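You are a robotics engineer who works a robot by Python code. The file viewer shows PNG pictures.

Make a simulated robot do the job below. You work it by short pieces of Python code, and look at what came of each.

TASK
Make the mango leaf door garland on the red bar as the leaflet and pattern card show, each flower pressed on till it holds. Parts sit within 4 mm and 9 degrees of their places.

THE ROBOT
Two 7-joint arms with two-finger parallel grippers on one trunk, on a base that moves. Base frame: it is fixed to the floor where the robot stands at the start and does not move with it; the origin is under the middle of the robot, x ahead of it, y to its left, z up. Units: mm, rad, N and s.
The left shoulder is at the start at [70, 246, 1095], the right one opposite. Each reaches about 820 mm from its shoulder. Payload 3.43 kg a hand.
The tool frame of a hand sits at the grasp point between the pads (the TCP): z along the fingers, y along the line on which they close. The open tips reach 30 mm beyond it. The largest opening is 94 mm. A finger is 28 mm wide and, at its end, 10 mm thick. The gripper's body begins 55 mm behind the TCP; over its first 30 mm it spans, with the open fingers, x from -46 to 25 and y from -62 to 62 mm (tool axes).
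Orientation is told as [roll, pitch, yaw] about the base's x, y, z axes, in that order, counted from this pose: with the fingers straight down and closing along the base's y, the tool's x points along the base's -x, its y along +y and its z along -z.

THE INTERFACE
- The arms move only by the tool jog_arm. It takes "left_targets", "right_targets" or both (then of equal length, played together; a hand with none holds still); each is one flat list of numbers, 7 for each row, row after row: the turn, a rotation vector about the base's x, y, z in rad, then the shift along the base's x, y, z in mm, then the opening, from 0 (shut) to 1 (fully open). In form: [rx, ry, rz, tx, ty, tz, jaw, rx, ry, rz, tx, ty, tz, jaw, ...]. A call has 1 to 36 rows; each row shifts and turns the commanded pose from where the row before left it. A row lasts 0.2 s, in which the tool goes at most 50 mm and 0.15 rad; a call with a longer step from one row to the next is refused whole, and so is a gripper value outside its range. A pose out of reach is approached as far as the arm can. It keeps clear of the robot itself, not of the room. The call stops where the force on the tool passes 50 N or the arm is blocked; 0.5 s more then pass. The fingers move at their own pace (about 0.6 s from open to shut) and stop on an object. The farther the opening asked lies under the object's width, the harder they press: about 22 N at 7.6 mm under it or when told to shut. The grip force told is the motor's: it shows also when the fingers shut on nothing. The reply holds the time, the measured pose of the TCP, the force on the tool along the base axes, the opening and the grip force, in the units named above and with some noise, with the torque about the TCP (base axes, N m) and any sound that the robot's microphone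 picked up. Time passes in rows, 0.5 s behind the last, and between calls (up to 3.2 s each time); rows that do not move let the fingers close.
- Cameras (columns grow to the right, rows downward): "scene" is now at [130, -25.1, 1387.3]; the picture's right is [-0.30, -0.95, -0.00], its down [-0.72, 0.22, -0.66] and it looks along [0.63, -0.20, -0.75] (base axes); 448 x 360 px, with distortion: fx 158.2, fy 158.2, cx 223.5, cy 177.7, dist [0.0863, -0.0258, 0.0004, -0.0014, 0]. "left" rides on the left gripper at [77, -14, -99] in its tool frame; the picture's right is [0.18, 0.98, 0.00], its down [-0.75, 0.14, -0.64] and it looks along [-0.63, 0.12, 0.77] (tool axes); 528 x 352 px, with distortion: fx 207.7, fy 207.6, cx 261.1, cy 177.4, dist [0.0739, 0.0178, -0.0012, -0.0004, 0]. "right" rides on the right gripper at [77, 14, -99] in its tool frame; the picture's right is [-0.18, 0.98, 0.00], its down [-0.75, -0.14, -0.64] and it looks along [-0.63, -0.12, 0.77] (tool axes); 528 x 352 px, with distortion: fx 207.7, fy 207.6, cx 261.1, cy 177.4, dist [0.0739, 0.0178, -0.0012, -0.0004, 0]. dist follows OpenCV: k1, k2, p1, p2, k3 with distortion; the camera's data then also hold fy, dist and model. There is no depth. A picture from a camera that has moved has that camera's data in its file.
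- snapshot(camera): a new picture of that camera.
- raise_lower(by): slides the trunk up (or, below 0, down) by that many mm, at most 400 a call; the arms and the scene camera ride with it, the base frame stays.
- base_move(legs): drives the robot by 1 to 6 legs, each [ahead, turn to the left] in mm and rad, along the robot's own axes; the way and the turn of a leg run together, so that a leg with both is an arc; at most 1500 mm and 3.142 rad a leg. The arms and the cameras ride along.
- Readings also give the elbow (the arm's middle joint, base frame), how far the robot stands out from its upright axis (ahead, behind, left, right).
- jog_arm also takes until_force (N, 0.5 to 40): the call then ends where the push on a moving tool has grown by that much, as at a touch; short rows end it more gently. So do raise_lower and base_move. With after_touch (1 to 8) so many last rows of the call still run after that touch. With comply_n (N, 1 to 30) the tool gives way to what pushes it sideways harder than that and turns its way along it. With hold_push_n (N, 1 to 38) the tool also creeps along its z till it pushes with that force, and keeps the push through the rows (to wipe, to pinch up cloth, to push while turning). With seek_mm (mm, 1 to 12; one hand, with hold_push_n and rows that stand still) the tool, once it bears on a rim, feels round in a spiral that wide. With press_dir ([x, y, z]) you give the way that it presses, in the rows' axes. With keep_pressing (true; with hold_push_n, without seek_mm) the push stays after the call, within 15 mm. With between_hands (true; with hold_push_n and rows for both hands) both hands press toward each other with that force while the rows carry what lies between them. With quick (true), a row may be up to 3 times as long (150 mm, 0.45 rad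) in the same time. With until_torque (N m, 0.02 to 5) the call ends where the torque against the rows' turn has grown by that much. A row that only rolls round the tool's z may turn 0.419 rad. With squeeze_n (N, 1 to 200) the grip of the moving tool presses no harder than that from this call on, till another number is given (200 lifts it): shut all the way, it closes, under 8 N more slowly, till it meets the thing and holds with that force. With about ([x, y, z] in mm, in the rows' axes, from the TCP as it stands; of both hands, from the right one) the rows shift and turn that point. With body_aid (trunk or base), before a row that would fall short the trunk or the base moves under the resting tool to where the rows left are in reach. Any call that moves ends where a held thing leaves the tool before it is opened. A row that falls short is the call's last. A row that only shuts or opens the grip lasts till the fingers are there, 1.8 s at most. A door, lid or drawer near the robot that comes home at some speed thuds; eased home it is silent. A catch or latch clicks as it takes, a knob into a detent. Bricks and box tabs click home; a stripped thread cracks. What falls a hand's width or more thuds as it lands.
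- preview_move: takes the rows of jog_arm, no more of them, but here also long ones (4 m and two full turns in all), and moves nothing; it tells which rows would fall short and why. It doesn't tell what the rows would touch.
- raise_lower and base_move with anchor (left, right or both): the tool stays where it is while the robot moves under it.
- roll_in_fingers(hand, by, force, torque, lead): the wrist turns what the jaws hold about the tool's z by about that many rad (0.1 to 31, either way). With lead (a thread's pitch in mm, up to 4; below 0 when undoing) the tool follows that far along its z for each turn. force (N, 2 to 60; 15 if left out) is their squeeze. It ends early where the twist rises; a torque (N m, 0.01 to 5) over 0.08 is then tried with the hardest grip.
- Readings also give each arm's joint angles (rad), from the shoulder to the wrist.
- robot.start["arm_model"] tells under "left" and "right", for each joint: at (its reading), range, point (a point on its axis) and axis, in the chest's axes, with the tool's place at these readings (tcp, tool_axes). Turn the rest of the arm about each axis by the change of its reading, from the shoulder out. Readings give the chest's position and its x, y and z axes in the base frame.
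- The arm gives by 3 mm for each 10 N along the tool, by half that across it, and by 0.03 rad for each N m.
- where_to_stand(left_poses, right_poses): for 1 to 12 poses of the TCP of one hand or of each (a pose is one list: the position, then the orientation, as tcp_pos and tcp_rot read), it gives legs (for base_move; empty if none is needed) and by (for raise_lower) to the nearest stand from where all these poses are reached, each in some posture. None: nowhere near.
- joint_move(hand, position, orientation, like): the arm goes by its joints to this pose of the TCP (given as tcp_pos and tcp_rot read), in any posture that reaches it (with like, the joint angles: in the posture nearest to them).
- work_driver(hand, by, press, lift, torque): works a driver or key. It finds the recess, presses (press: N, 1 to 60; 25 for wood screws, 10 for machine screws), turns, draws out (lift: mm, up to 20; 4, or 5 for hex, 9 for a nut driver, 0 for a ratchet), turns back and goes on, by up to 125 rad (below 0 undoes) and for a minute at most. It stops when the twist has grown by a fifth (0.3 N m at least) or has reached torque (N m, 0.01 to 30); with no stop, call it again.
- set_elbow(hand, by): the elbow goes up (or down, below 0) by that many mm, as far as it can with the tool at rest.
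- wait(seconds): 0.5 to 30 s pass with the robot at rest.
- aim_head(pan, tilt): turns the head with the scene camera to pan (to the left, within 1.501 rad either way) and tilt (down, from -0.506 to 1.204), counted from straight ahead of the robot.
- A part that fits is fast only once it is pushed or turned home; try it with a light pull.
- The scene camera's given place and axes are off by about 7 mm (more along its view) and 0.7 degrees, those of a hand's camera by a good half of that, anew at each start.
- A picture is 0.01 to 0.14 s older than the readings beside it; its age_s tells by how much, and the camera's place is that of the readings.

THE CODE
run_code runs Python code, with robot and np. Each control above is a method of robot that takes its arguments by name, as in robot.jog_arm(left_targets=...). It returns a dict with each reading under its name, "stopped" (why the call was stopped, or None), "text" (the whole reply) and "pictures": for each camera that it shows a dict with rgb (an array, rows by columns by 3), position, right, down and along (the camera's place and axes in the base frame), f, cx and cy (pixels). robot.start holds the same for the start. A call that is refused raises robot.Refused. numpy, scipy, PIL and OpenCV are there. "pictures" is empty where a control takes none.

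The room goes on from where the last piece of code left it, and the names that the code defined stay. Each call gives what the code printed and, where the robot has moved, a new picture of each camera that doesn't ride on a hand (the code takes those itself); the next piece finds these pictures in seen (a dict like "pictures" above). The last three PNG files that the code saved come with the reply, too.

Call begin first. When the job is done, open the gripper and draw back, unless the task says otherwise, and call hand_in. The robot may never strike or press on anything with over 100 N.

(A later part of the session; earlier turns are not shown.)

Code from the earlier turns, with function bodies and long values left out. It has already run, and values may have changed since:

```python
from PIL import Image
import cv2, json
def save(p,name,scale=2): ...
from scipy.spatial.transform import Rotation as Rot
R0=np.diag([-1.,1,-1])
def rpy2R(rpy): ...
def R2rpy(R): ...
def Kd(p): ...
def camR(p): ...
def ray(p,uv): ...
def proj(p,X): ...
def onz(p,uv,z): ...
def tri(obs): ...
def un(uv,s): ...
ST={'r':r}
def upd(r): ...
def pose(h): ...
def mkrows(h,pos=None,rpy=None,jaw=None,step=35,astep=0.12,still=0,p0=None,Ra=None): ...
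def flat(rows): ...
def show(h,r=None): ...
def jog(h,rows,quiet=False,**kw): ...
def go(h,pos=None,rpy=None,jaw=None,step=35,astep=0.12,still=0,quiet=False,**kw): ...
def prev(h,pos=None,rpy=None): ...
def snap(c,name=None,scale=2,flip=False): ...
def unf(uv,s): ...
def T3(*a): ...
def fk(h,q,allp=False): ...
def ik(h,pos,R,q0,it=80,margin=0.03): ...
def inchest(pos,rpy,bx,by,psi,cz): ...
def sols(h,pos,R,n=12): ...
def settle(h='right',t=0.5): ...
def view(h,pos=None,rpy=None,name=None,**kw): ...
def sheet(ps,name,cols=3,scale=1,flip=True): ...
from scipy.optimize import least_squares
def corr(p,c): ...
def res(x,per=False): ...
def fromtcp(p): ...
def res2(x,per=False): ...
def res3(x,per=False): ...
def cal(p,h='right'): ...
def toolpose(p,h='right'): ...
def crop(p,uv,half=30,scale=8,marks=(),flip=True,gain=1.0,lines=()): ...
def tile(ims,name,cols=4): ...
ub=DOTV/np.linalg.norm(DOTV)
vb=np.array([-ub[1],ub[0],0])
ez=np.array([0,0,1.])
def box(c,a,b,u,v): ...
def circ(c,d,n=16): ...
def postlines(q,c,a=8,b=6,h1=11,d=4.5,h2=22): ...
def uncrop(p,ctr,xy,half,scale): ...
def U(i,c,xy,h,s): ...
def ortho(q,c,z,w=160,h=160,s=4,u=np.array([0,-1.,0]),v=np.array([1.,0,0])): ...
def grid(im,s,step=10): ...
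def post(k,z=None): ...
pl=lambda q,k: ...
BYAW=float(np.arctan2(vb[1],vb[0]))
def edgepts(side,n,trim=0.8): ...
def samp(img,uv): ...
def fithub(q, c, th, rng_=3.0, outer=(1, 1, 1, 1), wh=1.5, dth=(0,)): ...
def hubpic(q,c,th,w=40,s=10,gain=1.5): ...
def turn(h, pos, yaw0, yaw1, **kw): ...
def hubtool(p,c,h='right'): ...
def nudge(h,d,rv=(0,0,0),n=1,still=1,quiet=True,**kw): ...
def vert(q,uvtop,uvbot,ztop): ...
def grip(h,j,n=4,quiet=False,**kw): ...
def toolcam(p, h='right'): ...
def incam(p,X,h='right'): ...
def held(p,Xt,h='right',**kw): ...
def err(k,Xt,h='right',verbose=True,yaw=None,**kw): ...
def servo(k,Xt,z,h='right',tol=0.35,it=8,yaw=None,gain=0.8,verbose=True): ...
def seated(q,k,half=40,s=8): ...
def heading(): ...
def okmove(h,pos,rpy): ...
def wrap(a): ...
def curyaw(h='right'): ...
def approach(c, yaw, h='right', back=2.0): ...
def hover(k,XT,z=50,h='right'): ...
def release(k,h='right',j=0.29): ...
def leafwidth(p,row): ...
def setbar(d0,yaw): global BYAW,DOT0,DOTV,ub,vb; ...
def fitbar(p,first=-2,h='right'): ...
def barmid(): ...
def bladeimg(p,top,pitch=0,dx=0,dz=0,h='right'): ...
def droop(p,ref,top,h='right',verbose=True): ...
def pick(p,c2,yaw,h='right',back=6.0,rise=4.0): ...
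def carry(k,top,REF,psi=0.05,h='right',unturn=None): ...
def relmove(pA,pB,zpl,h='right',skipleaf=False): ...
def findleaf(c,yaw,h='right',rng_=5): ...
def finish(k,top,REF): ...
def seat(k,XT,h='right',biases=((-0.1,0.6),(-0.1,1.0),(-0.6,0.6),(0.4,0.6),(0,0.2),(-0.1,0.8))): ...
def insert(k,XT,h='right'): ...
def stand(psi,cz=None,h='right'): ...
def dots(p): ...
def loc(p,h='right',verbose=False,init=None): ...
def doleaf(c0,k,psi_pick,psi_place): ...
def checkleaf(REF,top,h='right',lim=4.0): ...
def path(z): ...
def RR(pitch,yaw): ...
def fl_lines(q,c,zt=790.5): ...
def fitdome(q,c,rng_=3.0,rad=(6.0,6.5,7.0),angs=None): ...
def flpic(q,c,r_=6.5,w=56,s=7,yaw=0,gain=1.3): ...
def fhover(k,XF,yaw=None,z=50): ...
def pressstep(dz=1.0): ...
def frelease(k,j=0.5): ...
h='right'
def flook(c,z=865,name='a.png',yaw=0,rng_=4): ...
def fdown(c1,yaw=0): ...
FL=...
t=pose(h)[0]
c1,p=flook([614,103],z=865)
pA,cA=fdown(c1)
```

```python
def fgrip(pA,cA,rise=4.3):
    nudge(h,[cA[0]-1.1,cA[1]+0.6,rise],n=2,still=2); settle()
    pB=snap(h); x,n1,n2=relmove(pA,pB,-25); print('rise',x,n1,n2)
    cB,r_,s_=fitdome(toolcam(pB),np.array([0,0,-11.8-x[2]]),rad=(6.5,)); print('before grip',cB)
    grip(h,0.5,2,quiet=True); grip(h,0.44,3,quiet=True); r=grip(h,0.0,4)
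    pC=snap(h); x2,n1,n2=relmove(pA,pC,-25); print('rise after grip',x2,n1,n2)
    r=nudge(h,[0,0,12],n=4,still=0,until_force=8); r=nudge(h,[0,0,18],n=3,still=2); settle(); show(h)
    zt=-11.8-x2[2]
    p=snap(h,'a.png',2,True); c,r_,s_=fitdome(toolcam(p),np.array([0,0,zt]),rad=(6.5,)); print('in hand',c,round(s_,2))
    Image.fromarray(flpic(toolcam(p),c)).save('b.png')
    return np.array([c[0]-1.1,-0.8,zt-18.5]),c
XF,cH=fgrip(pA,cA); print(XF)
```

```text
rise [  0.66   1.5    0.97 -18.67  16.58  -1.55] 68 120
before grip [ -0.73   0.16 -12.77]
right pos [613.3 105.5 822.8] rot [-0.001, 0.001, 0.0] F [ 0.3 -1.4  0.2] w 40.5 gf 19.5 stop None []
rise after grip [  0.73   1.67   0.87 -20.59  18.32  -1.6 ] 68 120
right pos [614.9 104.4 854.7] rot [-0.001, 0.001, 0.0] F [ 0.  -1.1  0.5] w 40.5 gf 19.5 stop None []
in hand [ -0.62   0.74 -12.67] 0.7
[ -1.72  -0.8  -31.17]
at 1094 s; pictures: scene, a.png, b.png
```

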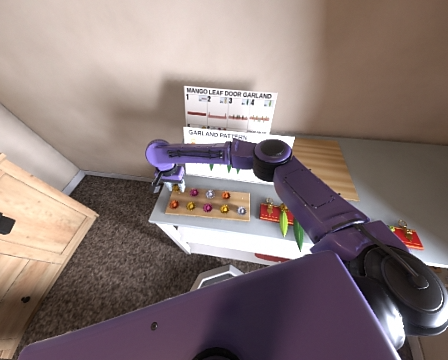

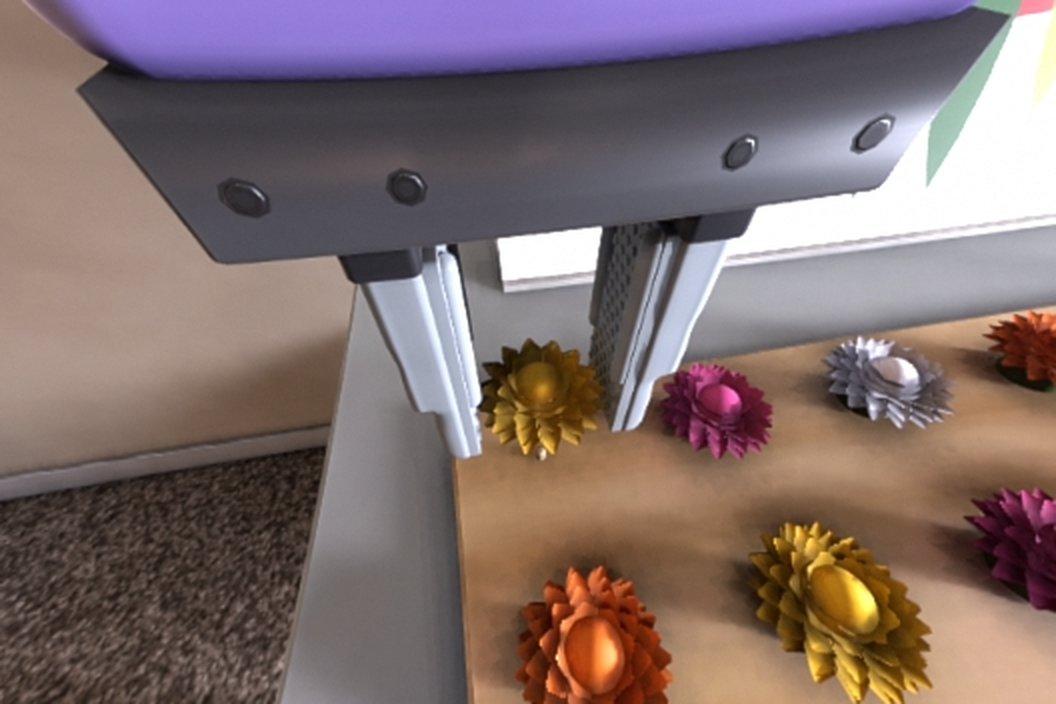

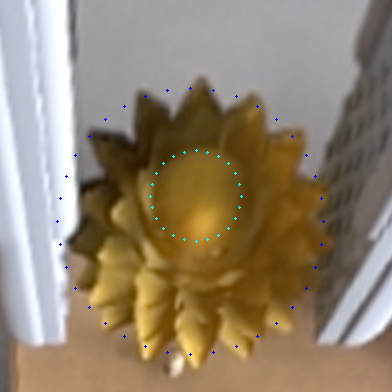

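```python
def inhand(zt):
    p=snap(h); c,r_,s_=fitdome(toolcam(p),np.array([1,0,zt]),rad=(6.5,)); print('in hand',c,round(s_,2))
    return np.array([c[0]-1.1,-0.8,zt-18.5])
XF=inhand(-15.5); print(XF)
k=3
fhover(k,XF); d,a,q=err(k,XF); p=snap(h,'a.png',2,True)
```

```text
in hand [  1.28   0.52 -15.5 ] 0.68
[  0.18  -0.8  -34.  ]
right pos [ 581.1 -454.2  878.2] rot [-0.003, -0.001, -0.063] F [-1.2  0.3 -0.3] w 40.5 gf 18.9 stop None []
[1.649, 2.091, 1.297, 2.423, -1.211, -1.766, 1.333]
  off u,v,z [-1.33  0.14 50.57] ang(mrad) [-3. -3.  2.] n 5 fit [-0.6 -0.5  0.7 -0.4] F [-1.2, 0.3, -0.3]
at 1101 s; pictures: scene, a.png
```

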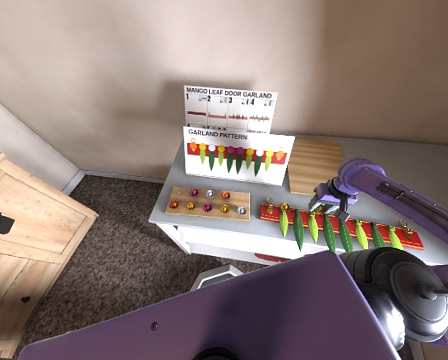

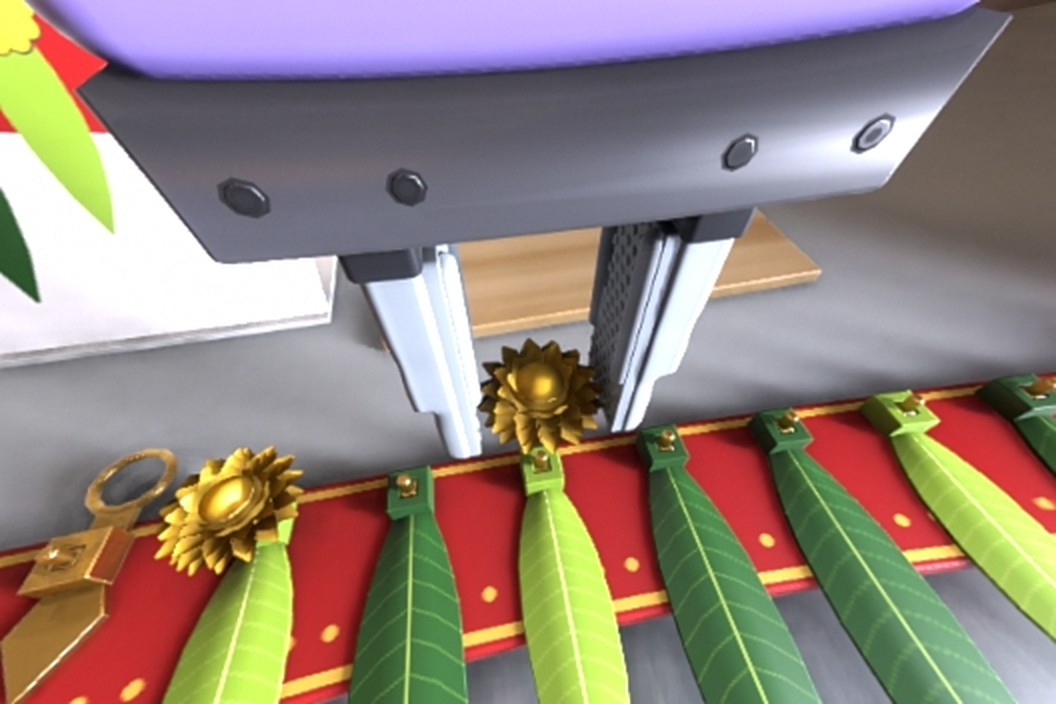

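```python
def ftouch(k,XF,yaw=None):
    d,a,q=servo(k,XF,24,tol=0.45,gain=0.6,yaw=yaw)
    r=nudge(h,[0,0,-(d[2]-13.0)],n=16,still=0,until_force=4); settle()
    print('stopped',r['stopped']); return err(k,XF,yaw=yaw)
d,a,q=ftouch(k,XF); p=snap(h,'a.png',2,True); print(ST['r']['right_joint angles'])
```

```text
off u,v,z [-1.33  0.15 50.55] ang(mrad) [-3. -3.  2.] n 5 fit [-0.6 -0.5  0.7 -0.4] F [-1.2, 0.3, -0.3]
  off u,v,z [ 0.6   0.68 23.94] ang(mrad) [-3. -2.  2.] n 5 fit [-0.1 -0.3 -0.3  1.2] F [0.1, -0.4, 0.1]
  off u,v,z [ 0.25  0.39 23.78] ang(mrad) [-3. -2.  2.] n 5 fit [-0.1 -0.3 -0.2  1.3] F [0.0, 0.2, 0.6]
  off u,v,z [ 0.26  0.4  23.81] ang(mrad) [-3. -2.  2.] n 5 fit [-0.1 -0.3 -0.2  1.3] F [-0.4, 0.1, 0.7]
  off u,v,z [-0.69  0.3  23.71] ang(mrad) [-3. -2.  2.] n 5 fit [-0.  -0.3  0.4  1.7] F [-0.2, -0.4, -1.0]
  off u,v,z [-0.82  0.32 24.54] ang(mrad) [-2. -0.  2.] n 5 fit [ 0.4  0.3 -0.4  0.1] F [0.0, -0.2, 0.5]
  off u,v,z [ 0.12  0.45 24.6 ] ang(mrad) [-2. -4.  2.] n 5 fit [ 0.9  0.1 -0.3  1.8] F [0.2, 0.2, -0.2]
  off u,v,z [ 0.18  0.49 24.61] ang(mrad) [-3. -4.  2.] n 5 fit [ 0.9  0.2 -0.4  1.8] F [-0.8, -0.1, 1.3]
stopped None
  off u,v,z [ 0.75 -0.05 13.76] ang(mrad) [2. 0. 2.] n 5 fit [ 0.2  0.1  0.1 -0.3] F [1.9, 1.7, -0.3]
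[1.639, 2.07, 1.175, 2.382, -1.351, -1.634, 1.276]
at 1110 s; pictures: scene, a.png
```

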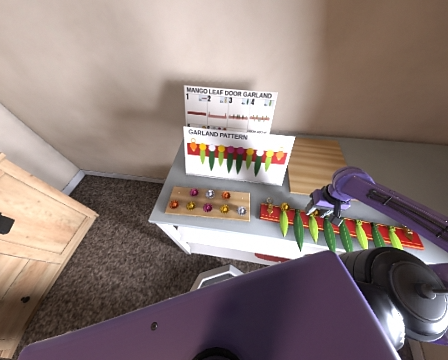

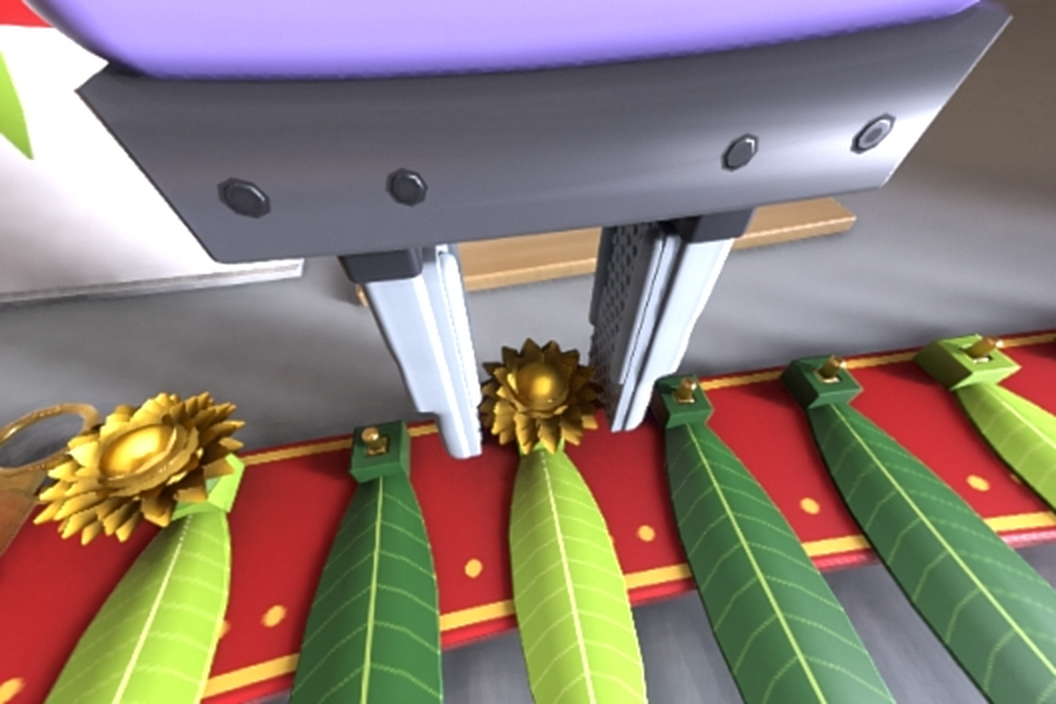

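```python
FYAW=None
def pstep(dz=1.0):
    F=np.array(ST['r']['right_mean force']); r=nudge('right',[0.1*F[0],0.1*F[1],-dz],n=2,still=4)
    d,a,q=err(k,XF,verbose=False,yaw=FYAW); snd=[l for l in r['text'].split('\n') if any(w in l.lower() for w in ('sound','click','hear','microphone'))]
    print('  u,v,z',np.array([d@ub,d@vb,d[2]]),'F',r['right_mean force'],'w',r['right_grip_width'],snd,r['stopped']); return d,np.array(r['right_mean force']),snd
def fpress(fmax=15,nmax=14):
    heard=False
    for i in range(nmax):
        d,F,snd=pstep(1.0); heard|=any('snap' in s for s in snd)
        if F[2]>fmax or np.hypot(F[0],F[1])>8: break
    print('snap heard',heard); return heard,d,F
heard,d,F=fpress()
```

```text
u,v,z [ 0.67  0.07 12.21] F [0.6, 0.92, -0.3] w 40.5 [] None
  u,v,z [ 0.67  0.14 12.25] F [0.03, 0.48, -0.14] w 40.5 [] None
  u,v,z [ 0.63  0.17 11.1 ] F [0.15, 0.6, -0.12] w 40.5 [] None
  u,v,z [ 0.28  0.28 11.25] F [0.4, 0.27, 5.69] w 40.5 ['heard: snap'] None
  u,v,z [ 0.27  0.27 11.25] F [-1.71, 0.03, 5.89] w 40.5 [] None
  u,v,z [ 0.26  0.28 11.25] F [-0.41, -0.81, 8.06] w 40.5 [] None
  u,v,z [ 0.27  0.29 11.24] F [-0.01, 1.12, 10.1] w 40.5 [] None
  u,v,z [ 0.19  0.31 11.16] F [2.32, -1.36, 15.7] w 40.5 [] None
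snap heard True
at 1120 s; pictures: scene
```

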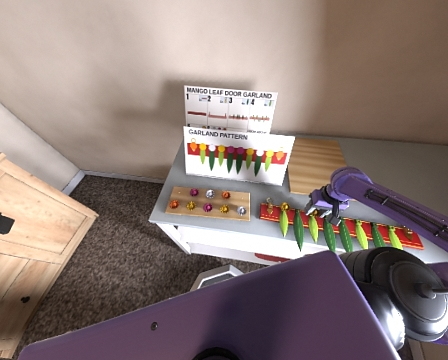

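```python
def fpull(F):
    d,F,_=pstep(-max(0,F[2]*0.28))
    z0=d[2]
    for i in range(6):
        if F[2]<-1.8: break
        d,F,_=pstep(-0.7)
    print('pull',F[2],'rise',d[2]-z0)
    if F[2]<-1.0: d,F,_=pstep(-F[2]*0.3)
    return d,F
d,F=fpull(F)
Image.fromarray(frelease(k,0.5)).save('c.png')
```

```text
u,v,z [ 0.19  0.29 11.08] F [0.51, 0.02, 5.57] w 40.5 [] None
  u,v,z [ 0.18  0.28 11.09] F [2.27, 0.53, 2.64] w 40.5 [] None
  u,v,z [ 0.19  0.26 11.08] F [0.16, 1.06, 0.49] w 40.5 [] None
  u,v,z [ 0.19  0.23 11.12] F [-0.25, 0.67, -0.04] w 40.5 [] None
  u,v,z [ 0.19  0.23 11.13] F [-0.14, 1.43, -2.73] w 40.5 [] None
pull -2.73 rise 0.04548538910864863
  u,v,z [ 0.18  0.23 11.12] F [0.64, 1.09, -0.12] w 40.5 [] None
loc [-0.1   0.22 -0.35  3.58 -0.13  1.26] 6 6 0.08
dome off -0.9932867449244944 1.3958783301238311
at 1132 s; pictures: scene, b.png, c.png
```

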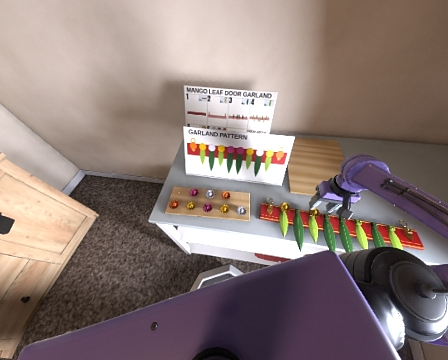

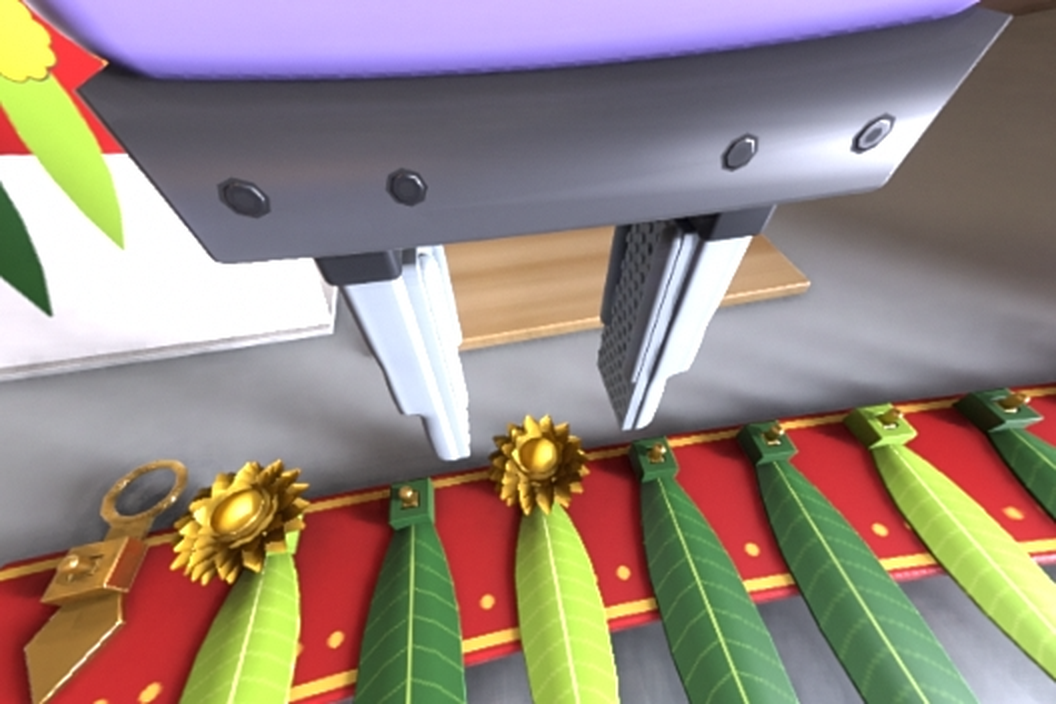

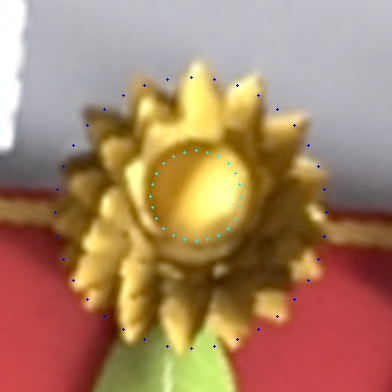

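```python
def relmove2(pA,pB,h='right'):
    A=toolcam(pA,h); Wc=cal(pA,h); gA=cv2.cvtColor(pA['rgb'],cv2.COLOR_RGB2GRAY); gB=cv2.cvtColor(pB['rgb'],cv2.COLOR_RGB2GRAY)
    hp=lambda g:np.clip(128+150*(np.log(g+10.)-cv2.GaussianBlur(np.log(g+10.),(0,0),6)),0,255).astype(np.uint8)
    gA=hp(gA);gB=hp(gB)
    m=np.zeros(gA.shape,np.uint8); m[8:208,8:-8]=255; m[108:,150:352]=0
    yy,xx=np.mgrid[0:352:1,0:528:1]; Xw=onz(Wc,np.c_[xx.ravel(),yy.ravel()].astype(float),795).reshape(352,528,3)
    m[~((Xw[...,0]>505)&(Xw[...,0]<665)&(Xw[...,1]<140)&(Xw[...,1]>-330))]=0
    pts=cv2.goodFeaturesToTrack(cv2.GaussianBlur(gA,(0,0),0.8),120,0.04,5,mask=m).reshape(-1,2)
    Xw=onz(Wc,pts,805); near=np.array([min(np.hypot(x[0]-c[0],x[1]-c[1]) for c in FL.values()) if FL else 99 for x in Xw])<23
    X=np.where(near[:,None],onz(A,pts,-16),onz(A,pts,-30.3))
    nx,st,er=cv2.calcOpticalFlowPyrLK(gA,gB,pts.astype(np.float32),None,winSize=(13,13),maxLevel=2); ok=st.ravel()==1
    dR=toolpose(pA,h)[1].T@toolpose(pB,h)[1]; rv0=R0@Rot.from_matrix(dR).as_rotvec()*1000
    def f(x,sg):
        Rm=Rot.from_rotvec(x[3:]/1000).as_matrix()
        return np.r_[((proj(A,(X[ok]-x[:3])@Rm)-nx[ok])/sg).ravel()]
    x=np.r_[0,0,4,rv0]
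    for sg in (2,0.7,0.3):
        x=least_squares(lambda x:np.r_[np.sign(f(x,sg))*np.sqrt(np.log1p(f(x,sg)**2)),(x[3:]-rv0)/1.0],x).x
    return x,int((np.abs(f(x,0.3)).reshape(-1,2).max(1)<2).sum()),int(ok.sum())
def fgrip(pA,cA,rise=4.3):
    z0=toolpose(pA)[0][2]
    nudge(h,[cA[0]-1.1,cA[1]+0.6,rise],n=2,still=2); settle()
    pB=snap(h); x,n1,n2=relmove2(pA,pB); print('rise',x,n1,n2,'by readings',toolpose(pB)[0][2]-z0)
    grip(h,0.5,2,quiet=True); grip(h,0.44,3,quiet=True); r=grip(h,0.0,4)
    pC=snap(h); x2,n1,n2=relmove2(pA,pC); print('rise after grip',x2,n1,n2)
    r=nudge(h,[0,0,12],n=4,still=0,until_force=8); r=nudge(h,[0,0,18],n=3,still=2); settle(); show(h)
    zt=-11.8-x2[2]
    p=snap(h,'a.png',2,True); c,r_,s_=fitdome(toolcam(p),np.array([1,0,zt]),rad=(6.5,)); print('in hand',c,round(s_,2),'expected x',cA[0]-x2[0])
    Image.fromarray(flpic(toolcam(p),c)).save('b.png')
    globals().update(pB=pB,pC=pC)
    return np.array([c[0]-1.1,-0.8,zt-18.5]),c
def totray(c,yaw=0):
    p0=pose(h)[0]; go(h,[p0[0],p0[1],905],quiet=True,step=25); go(h,[c[0],c[1],905],[0,0,yaw],jaw=0.6,quiet=True)
FL.pop('yB')
totray(FL['yF1']); c1,p=flook(FL['yF1'],z=865,rng_=5); print(pose(h)[0])
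Image.fromarray(flpic(cal(p),c1)).save('b.png')
```

```text
dome [551.56  33.97 809.3 ] 6.5 0.909
[554.9  32.7 864.1]
at 1138 s; pictures: scene, a.png, b.png
```

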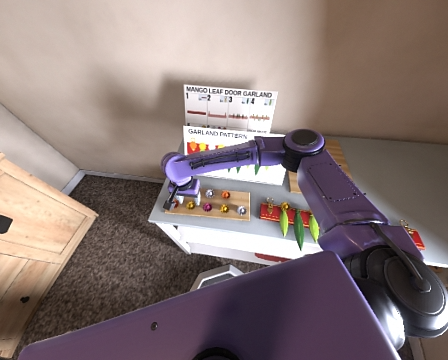

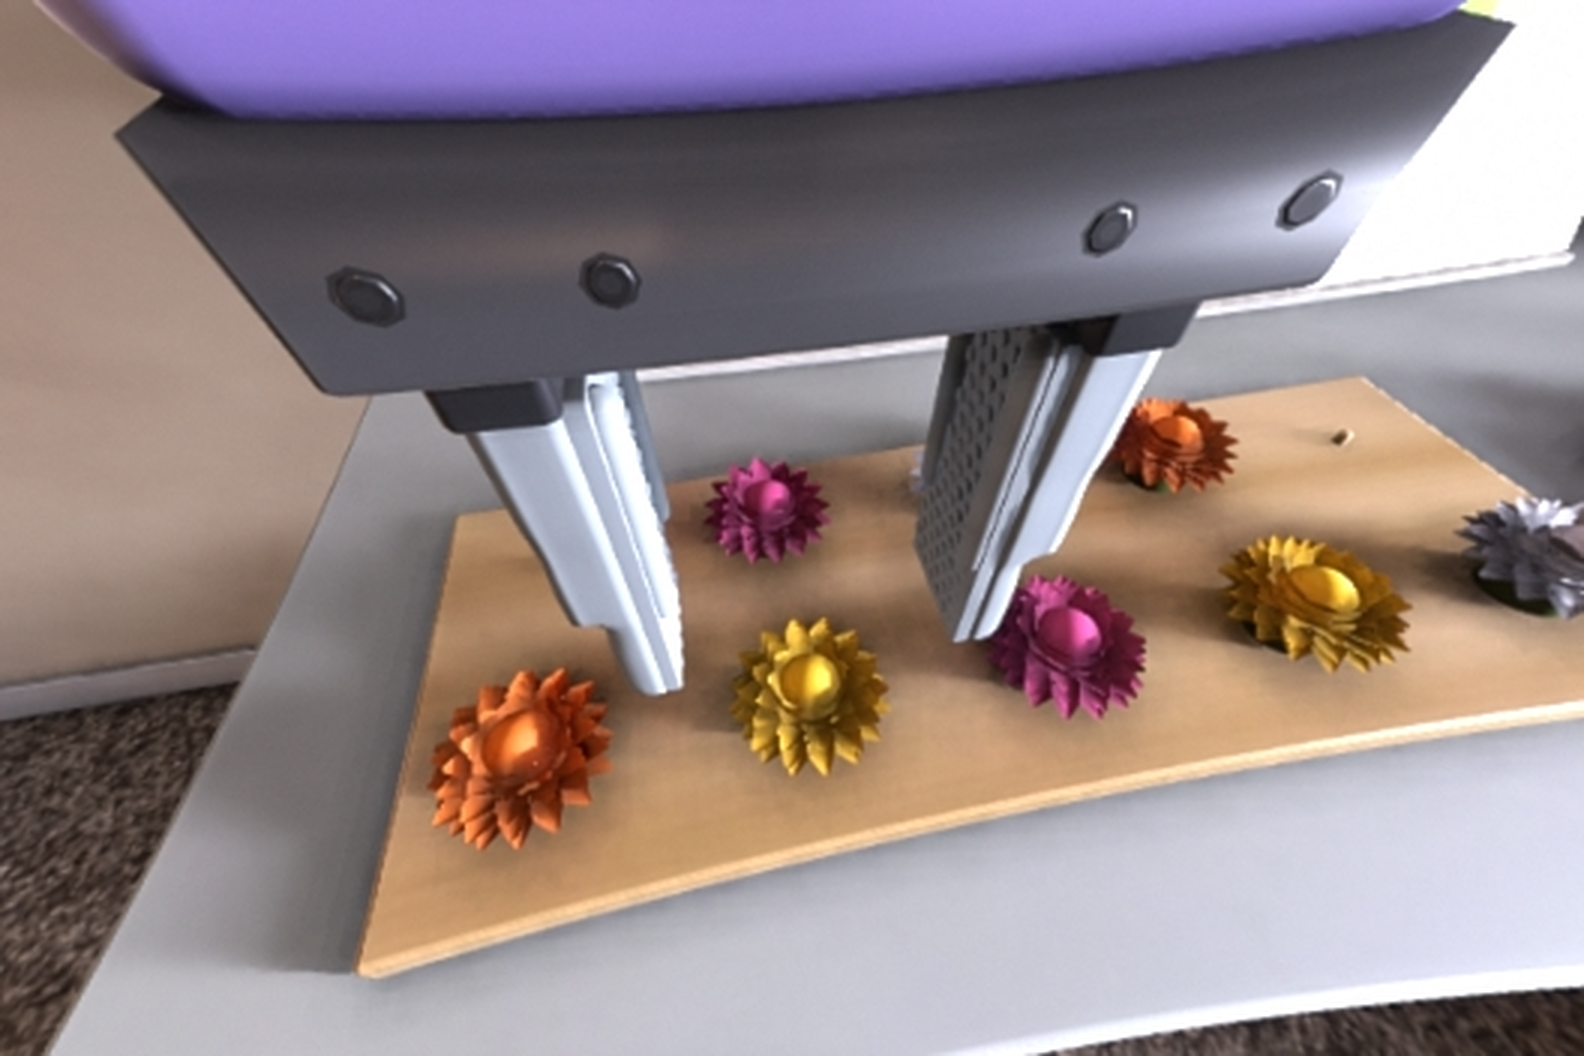

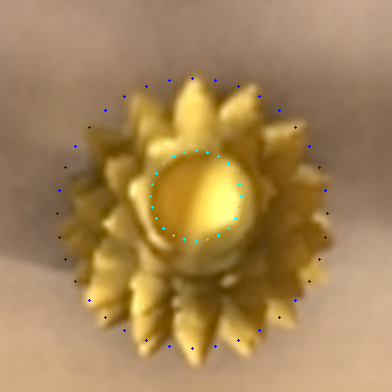

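```python
pA,cA=fdown(c1)
tz=pose(h)[0][2]
if abs(tz-820.3)<2 and np.hypot(cA[0]-1,cA[1])<3.5:
    XF,cH=fgrip(pA,cA); print(XF)
else: p=snap(h,'a.png',2,True)
```

```text
right pos [550.5  37.2 819.7] rot [-0.005, -0.005, -0.007] F [ 0.3 -1.1  0.7] w 56.2 gf 0.0 stop stopped in row 17 (right hand): the force on the tool changed by as much as was asked; the commanded pose now lies on the row's line, as far along as the tool got []
touch stopped in row 17 (right hand): the force on the tool changed by as much as was asked; the commanded pose now lies on the row's line, as far along as the tool got [550.5  37.2 819.7] [0.5, -1.0, 1.1] dome in hand [ -1.88   2.08 -11.8 ] 0.75
at 1145 s; pictures: scene, a.png
```

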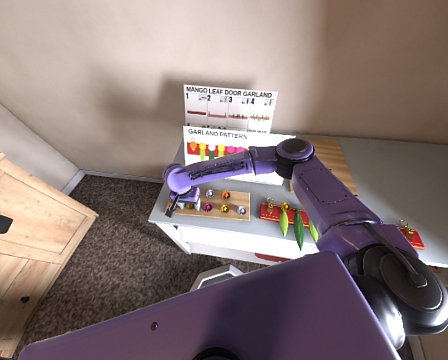

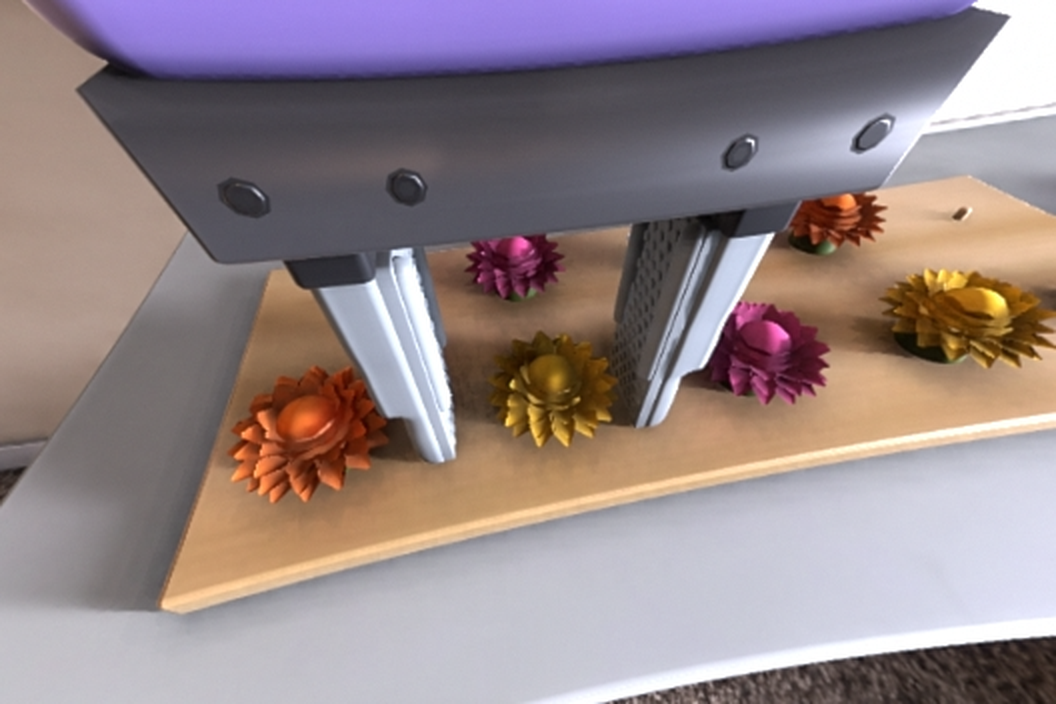

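```python
cA,r_,s_=fitdome(toolcam(pA),np.array([1,-3,-11.8]),rng_=4,rad=(6.5,)); print(cA,s_)
Image.fromarray(flpic(toolcam(pA),cA)).save('b.png')
```

```text
[  1.    -3.65 -11.8 ] 0.7297696471214294
at 1145 s; pictures: b.png
```

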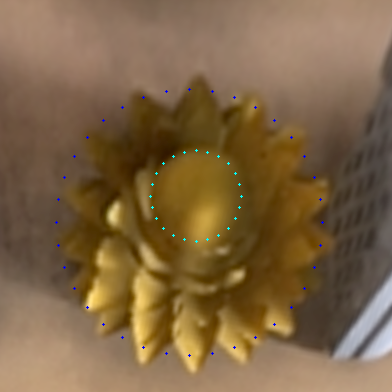

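```python
def fgrip(pA,cA,rise=4.3,yaw=0):
    z0=toolpose(pA)[0][2]
    dxy=Rot.from_euler('z',yaw).apply([cA[0]-1.1,cA[1]-0.3,0])
    nudge(h,[dxy[0],dxy[1],rise],n=2,still=2); settle()
    pB=snap(h); x,n1,n2=relmove2(pA,pB); print('rise',x,n1,n2,'by readings',toolpose(pB)[0][2]-z0)
    grip(h,0.5,2,quiet=True); grip(h,0.44,3,quiet=True); r=grip(h,0.0,4)
    pC=snap(h); x2,n1,n2=relmove2(pA,pC); print('rise after grip',x2,n1,n2)
    r=nudge(h,[0,0,12],n=4,still=0,until_force=8); r=nudge(h,[0,0,18],n=3,still=2); settle(); show(h)
    zt=-11.8-x2[2]
    p=snap(h,'a.png',2,True); c,r_,s_=fitdome(toolcam(p),np.array([cA[0]-x2[0],0.3,zt]),rng_=1.5,rad=(6.5,)); print('in hand',c,round(s_,2),'expected x',cA[0]-x2[0])
    Image.fromarray(flpic(toolcam(p),c)).save('b.png')
    globals().update(pB=pB,pC=pC,pH=p)
    return np.array([c[0]-1.1,-0.7,zt-18.5]),c
XF,cH=fgrip(pA,cA); print(XF)
```

```text
rise [ 0.59 -3.49  3.6  -0.65  0.48 -0.49] 103 120 by readings 4.237480439672936
right pos [550.6  32.2 825. ] rot [-0.007, -0.005, -0.007] F [-0.2  0.1  0.2] w 40.5 gf 21.9 stop None []
rise after grip [ 0.61 -3.52  4.43 -1.42 -0.22 -0.06] 99 120
right pos [550.5  33.4 852.9] rot [-0.007, -0.005, -0.007] F [-1.3 -0.4  0. ] w 40.5 gf 21.5 stop None []
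in hand [  0.75   0.42 -16.23] 0.72 expected x 0.3925796957594101
[ -0.35  -0.7  -34.73]
at 1152 s; pictures: scene, a.png, b.png
```

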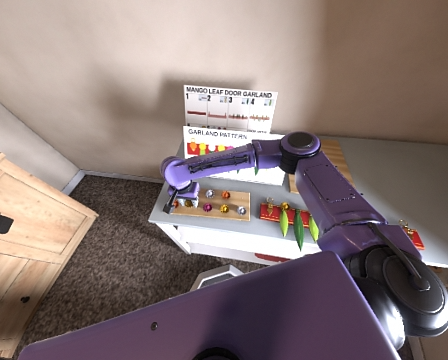

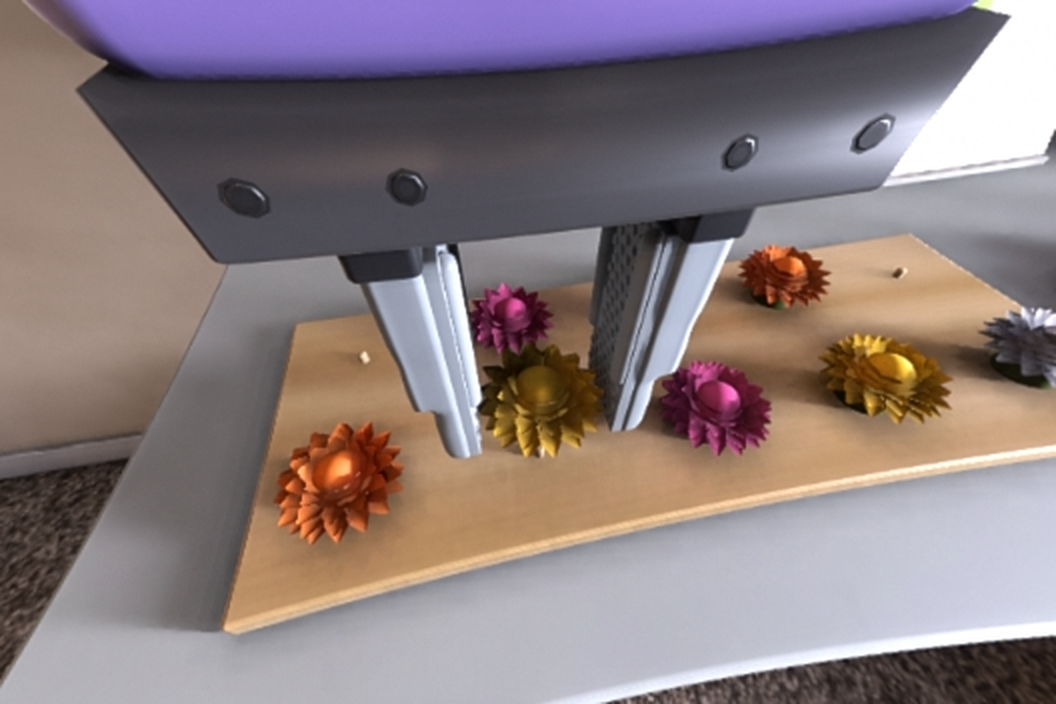

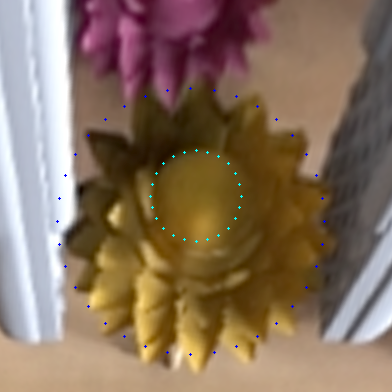

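```python
FL.pop('yF1'); k=6
fhover(k,XF); d,a,q=ftouch(k,XF); p=snap(h,'a.png',2,True); print(ST['r']['right_joint angles'],ST['r']['right_elbow'])
```

```text
right pos [ 566.3 -292.9  896.4] rot [0.004, 0.008, -0.031] F [-0.4  0.1 -0.8] w 40.5 gf 22.1 stop None ['right hand out of reach, approached as far as the arm can: row 1 (row 1: joint 4 at its end (1 is at the shoulder); short by 11.0 mm and 0.0 rad)']
[1.646, 1.527, 1.351, 2.508, -1.121, -1.789, 1.951]
  off u,v,z [-322.8   -26.06   68.11] ang(mrad) [ 2.  7. 34.] n 8 fit [ 0.4  1.   0.3 -0.8] F [-0.4, 0.1, -0.8]
  off u,v,z [-299.1   -20.91   65.92] ang(mrad) [ 3.  6. 25.] n 9 fit [-1.  -1.2  0.   0.2] F [-0.2, 1.0, -0.6]
  off u,v,z [-259.17  -17.1    61.37] ang(mrad) [ 1. 15. 25.] n 9 fit [ 0.4 -0.3 -0.3  0.5] F [-0.2, 0.4, -1.2]
  off u,v,z [-1.04  0.46 23.82] ang(mrad) [ 0. -4.  1.] n 7 fit [-0.2 -0.7 -0.1  1.6] F [-0.2, -0.4, -0.9]
  off u,v,z [ 0.04 -0.08 24.6 ] ang(mrad) [-0. -1.  0.] n 7 fit [ 0.6  0.8 -0.5  1.8] F [0.2, -1.3, 0.3]
stopped None
  off u,v,z [ 0.54  0.23 13.46] ang(mrad) [-0. -3.  1.] n 6 fit [-0.9 -0.7 -0.8 -0.7] F [0.2, 0.1, -0.5]
[1.677, 2.34, 1.255, 2.089, -1.251, -1.676, 0.723] [240.2, -640.1, 1096.5]
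at 1172 s; pictures: scene, a.png
```

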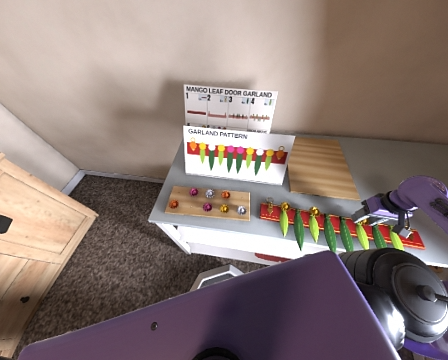

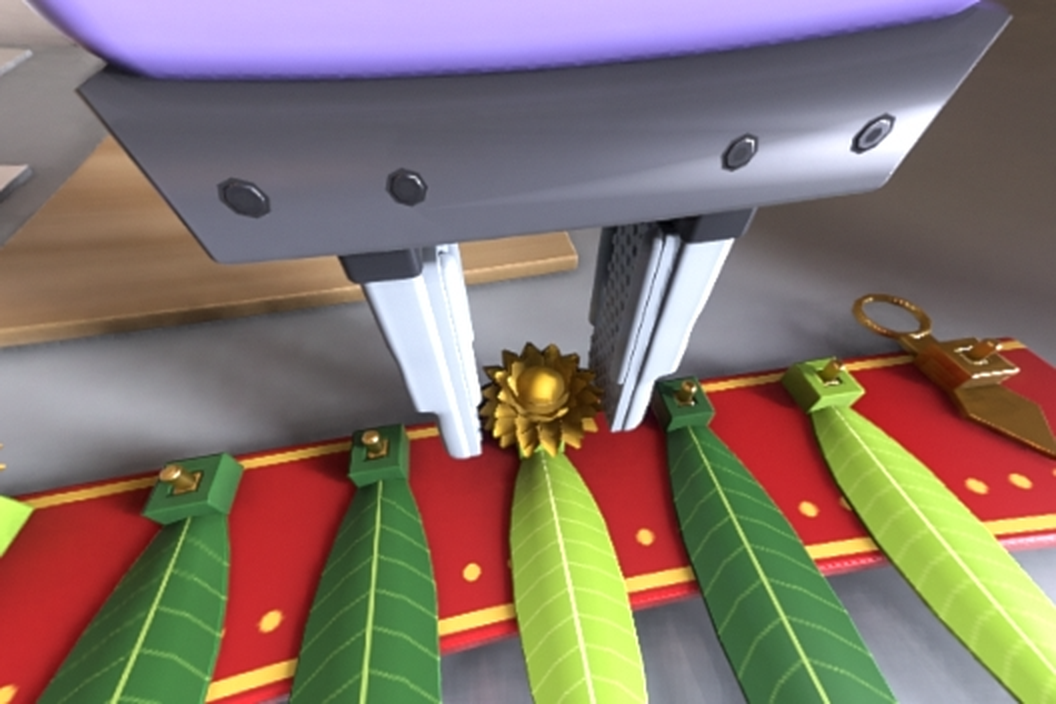

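```python
def reached(h,pos,tol=8):
    e=np.linalg.norm(pose(h)[0]-np.array(pos,float))
    if e>tol: raise RuntimeError('fell short by %.0f mm at %s'%(e,pose(h)[0]))
def fhover(k,XF,yaw=None,z=50):
    yaw=BYAW if yaw is None else yaw
    tgt=post(k)-Rot.from_euler('z',yaw).apply(XF)
    p0=pose(h)[0]; go(h,[p0[0],p0[1],895],quiet=True,step=25)
    assert okmove(h,[tgt[0],tgt[1],895],[0,0,yaw])
    go(h,[tgt[0],tgt[1],895],[0,0,yaw],quiet=True,step=25); reached(h,[tgt[0],tgt[1],895])
    go(h,tgt+ez*z,[0,0,yaw],step=20,still=2); reached(h,tgt+ez*z); print(ST['r'][h+'_joint angles'])
heard,d,F=fpress()
if heard:
    d,F=fpull(F); Image.fromarray(frelease(k,0.5)).save('c.png')
```

```text
u,v,z [ 0.49  0.27 12.32] F [0.21, 0.17, -0.21] w 40.5 [] None
  u,v,z [ 0.49  0.26 12.34] F [-0.08, -0.02, 0.1] w 40.5 [] None
  u,v,z [ 0.47  0.25 11.5 ] F [-0.31, -0.01, 0.73] w 40.5 [] None
  u,v,z [ 0.14  0.24 11.78] F [-0.19, -0.35, 4.62] w 40.5 ['heard: snap'] None
  u,v,z [ 0.14  0.26 11.78] F [2.3, -1.15, 10.05] w 40.5 [] None
  u,v,z [ 0.14  0.27 11.78] F [0.12, -1.61, 11.86] w 40.5 [] None
  u,v,z [ 0.12  0.28 11.71] F [-0.16, -1.73, 14.28] w 40.5 [] None
  u,v,z [ 0.13  0.27 11.71] F [-0.64, 0.27, 14.0] w 40.5 [] None
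  u,v,z [ 0.11  0.28 11.69] F [-0.38, -1.95, 16.32] w 40.5 [] None
snap heard True
  u,v,z [ 0.11  0.27 11.7 ] F [1.59, -0.8, 7.02] w 40.5 [] None
  u,v,z [ 0.12  0.27 11.7 ] F [2.42, -0.83, 6.89] w 40.5 [] None
  u,v,z [ 0.14  0.27 11.65] F [1.53, 1.88, 3.95] w 40.5 [] None
  u,v,z [ 0.11  0.24 11.7 ] F [-2.25, -0.14, 4.69] w 40.5 [] None
  u,v,z [ 0.11  0.23 11.7 ] F [-0.76, -0.12, 2.47] w 40.5 [] None
  u,v,z [ 0.12  0.22 11.71] F [0.08, 1.17, 0.65] w 40.5 [] None
  u,v,z [ 0.11  0.22 11.71] F [-0.28, 0.8, -0.24] w 40.5 [] None
pull -0.24 rise 0.004360037484957502
loc [ 0.39  0.67 -0.31  2.   -0.14  1.28] 9 9 0.11
dome off -1.2834245697983626 1.2022305691577897
at 1197 s; pictures: scene, b.png, c.png
```

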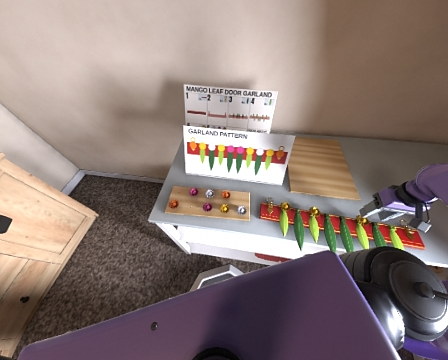

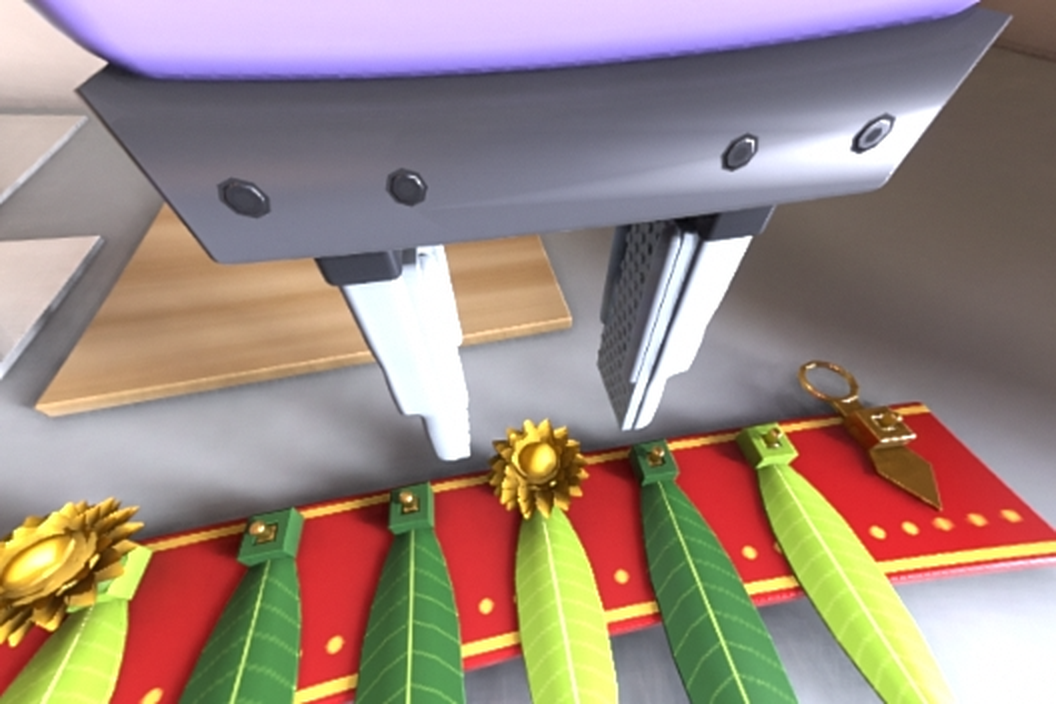

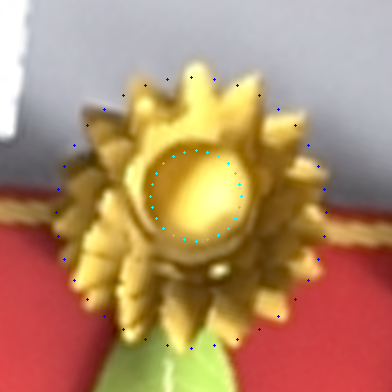

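```python
def fpull(F):
    d,F,_=pstep(-max(0,F[2]*0.33))
    z0=d[2]
    for i in range(14):
        if F[2]<-1.8 or d[2]-z0>2: break
        d,F,_=pstep(-0.7-max(0,F[2])*0.25)
    print('pull',F[2],'rise',d[2]-z0)
    if F[2]<-1.0: d,F,_=pstep(-F[2]*0.3)
    return d,F
grip(h,0.56,2,quiet=True)
d,a,q=servo(k,XF,36,tol=0.6,gain=0.6,verbose=False)
r=nudge(h,[0,0,-(d[2]-12.5)],n=8,still=0,until_force=3); settle(); d,a,q=err(k,XF)
if abs(d[2]-12.5)<1.5 and np.hypot(d[0],d[1])<1.5:
    grip(h,0.47,2,quiet=True); grip(h,0.42,2,quiet=True); r=grip(h,0,4)
    d,F=fpull(np.array(r['right_mean force'])); Image.fromarray(frelease(k,0.5)).save('c.png')
```

```text
off u,v,z [ 0.07  0.11 11.09] ang(mrad) [ 2. -1.  0.] n 6 fit [-0.8  0.4 -0.6  1.3] F [0.3, 0.8, -0.5]
right pos [ 569.6 -617.7  839.7] rot [0.0, -0.002, -0.062] F [2.8 0.  0.3] w 40.1 gf 21.7 stop None []
  u,v,z [-0.14  0.15 10.97] F [1.58, 0.76, -2.11] w 40.1 [] None
pull -2.11 rise 0.0
  u,v,z [-0.16  0.14 11.01] F [0.9, -1.92, 0.69] w 40.1 [] None
loc [-0.4   0.92 -0.88  1.82 -0.04  3.37] 9 9 0.1
dome off -1.195675576399001 1.2645736952111566
at 1210 s; pictures: scene, b.png, c.png
```

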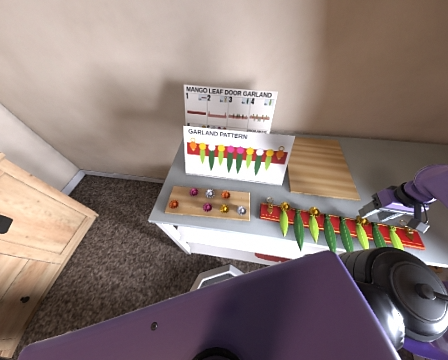

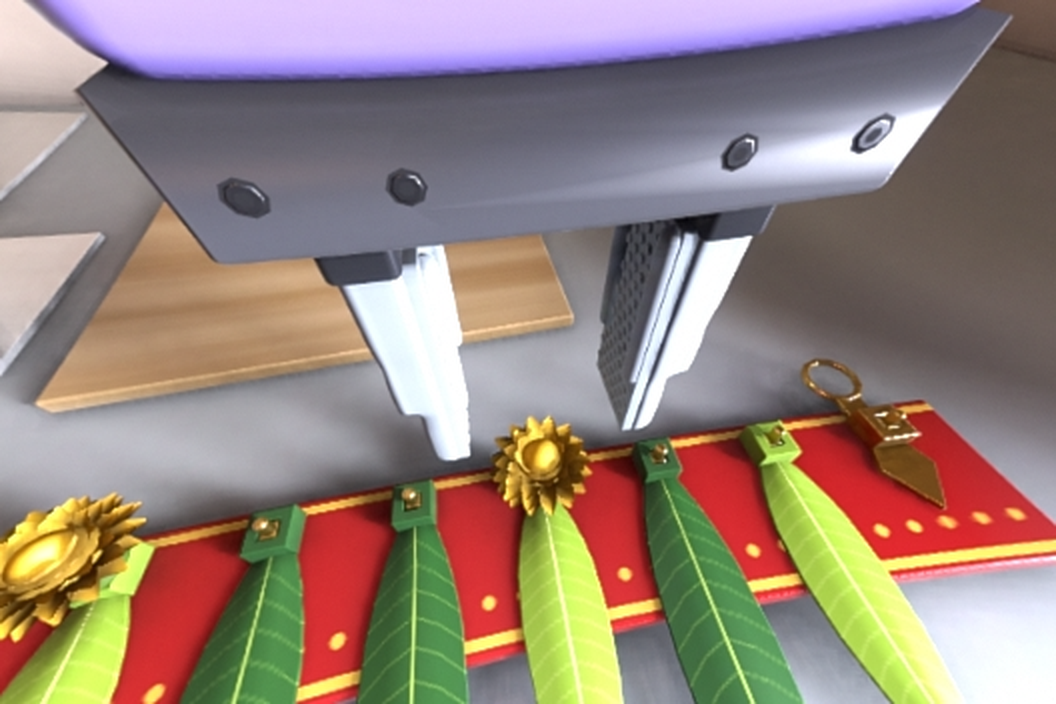

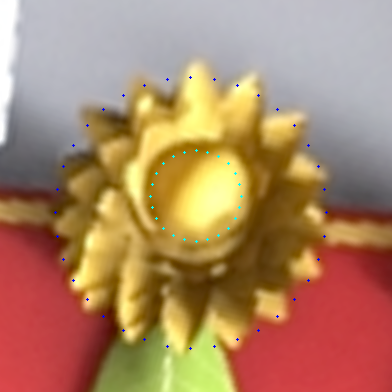

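```python
go(h,[590,-616,930],[0,0,0],quiet=True)
stand(0.08)
def totray(c,yaw=0):
    p0=pose(h)[0]; go(h,[p0[0],p0[1],905],quiet=True,step=25)
    assert okmove(h,[c[0],c[1],905],[0,0,yaw])
    go(h,[c[0],c[1],905],[0,0,yaw],jaw=0.6,quiet=True); reached(h,[c[0],c[1],905])
totray(FL['yF2']); c1,p=flook(FL['yF2'],z=865,rng_=5); print(pose(h)[0])
Image.fromarray(flpic(cal(p),c1)).save('b.png')
```

```text
base None [168.3, -158.8, 0.082] [168.3, -156.4, 1120.6] []
right pos [ 590.2 -613.4  930.2] rot [-0.001, -0.002, 0.002] F [ 0.3 -0.6 -0.5] w 47.1 gf 0.1 stop None []
0.08 [1.574, 1.742, 1.566, 1.969, -0.96, -1.906, 0.925] [260.1, -689.1, 1117.2]
dome [ 555.49 -106.43  809.3 ] 6.5 0.922
[ 555.2 -105.4  862.5]
at 1221 s; pictures: scene, a.png, b.png
```

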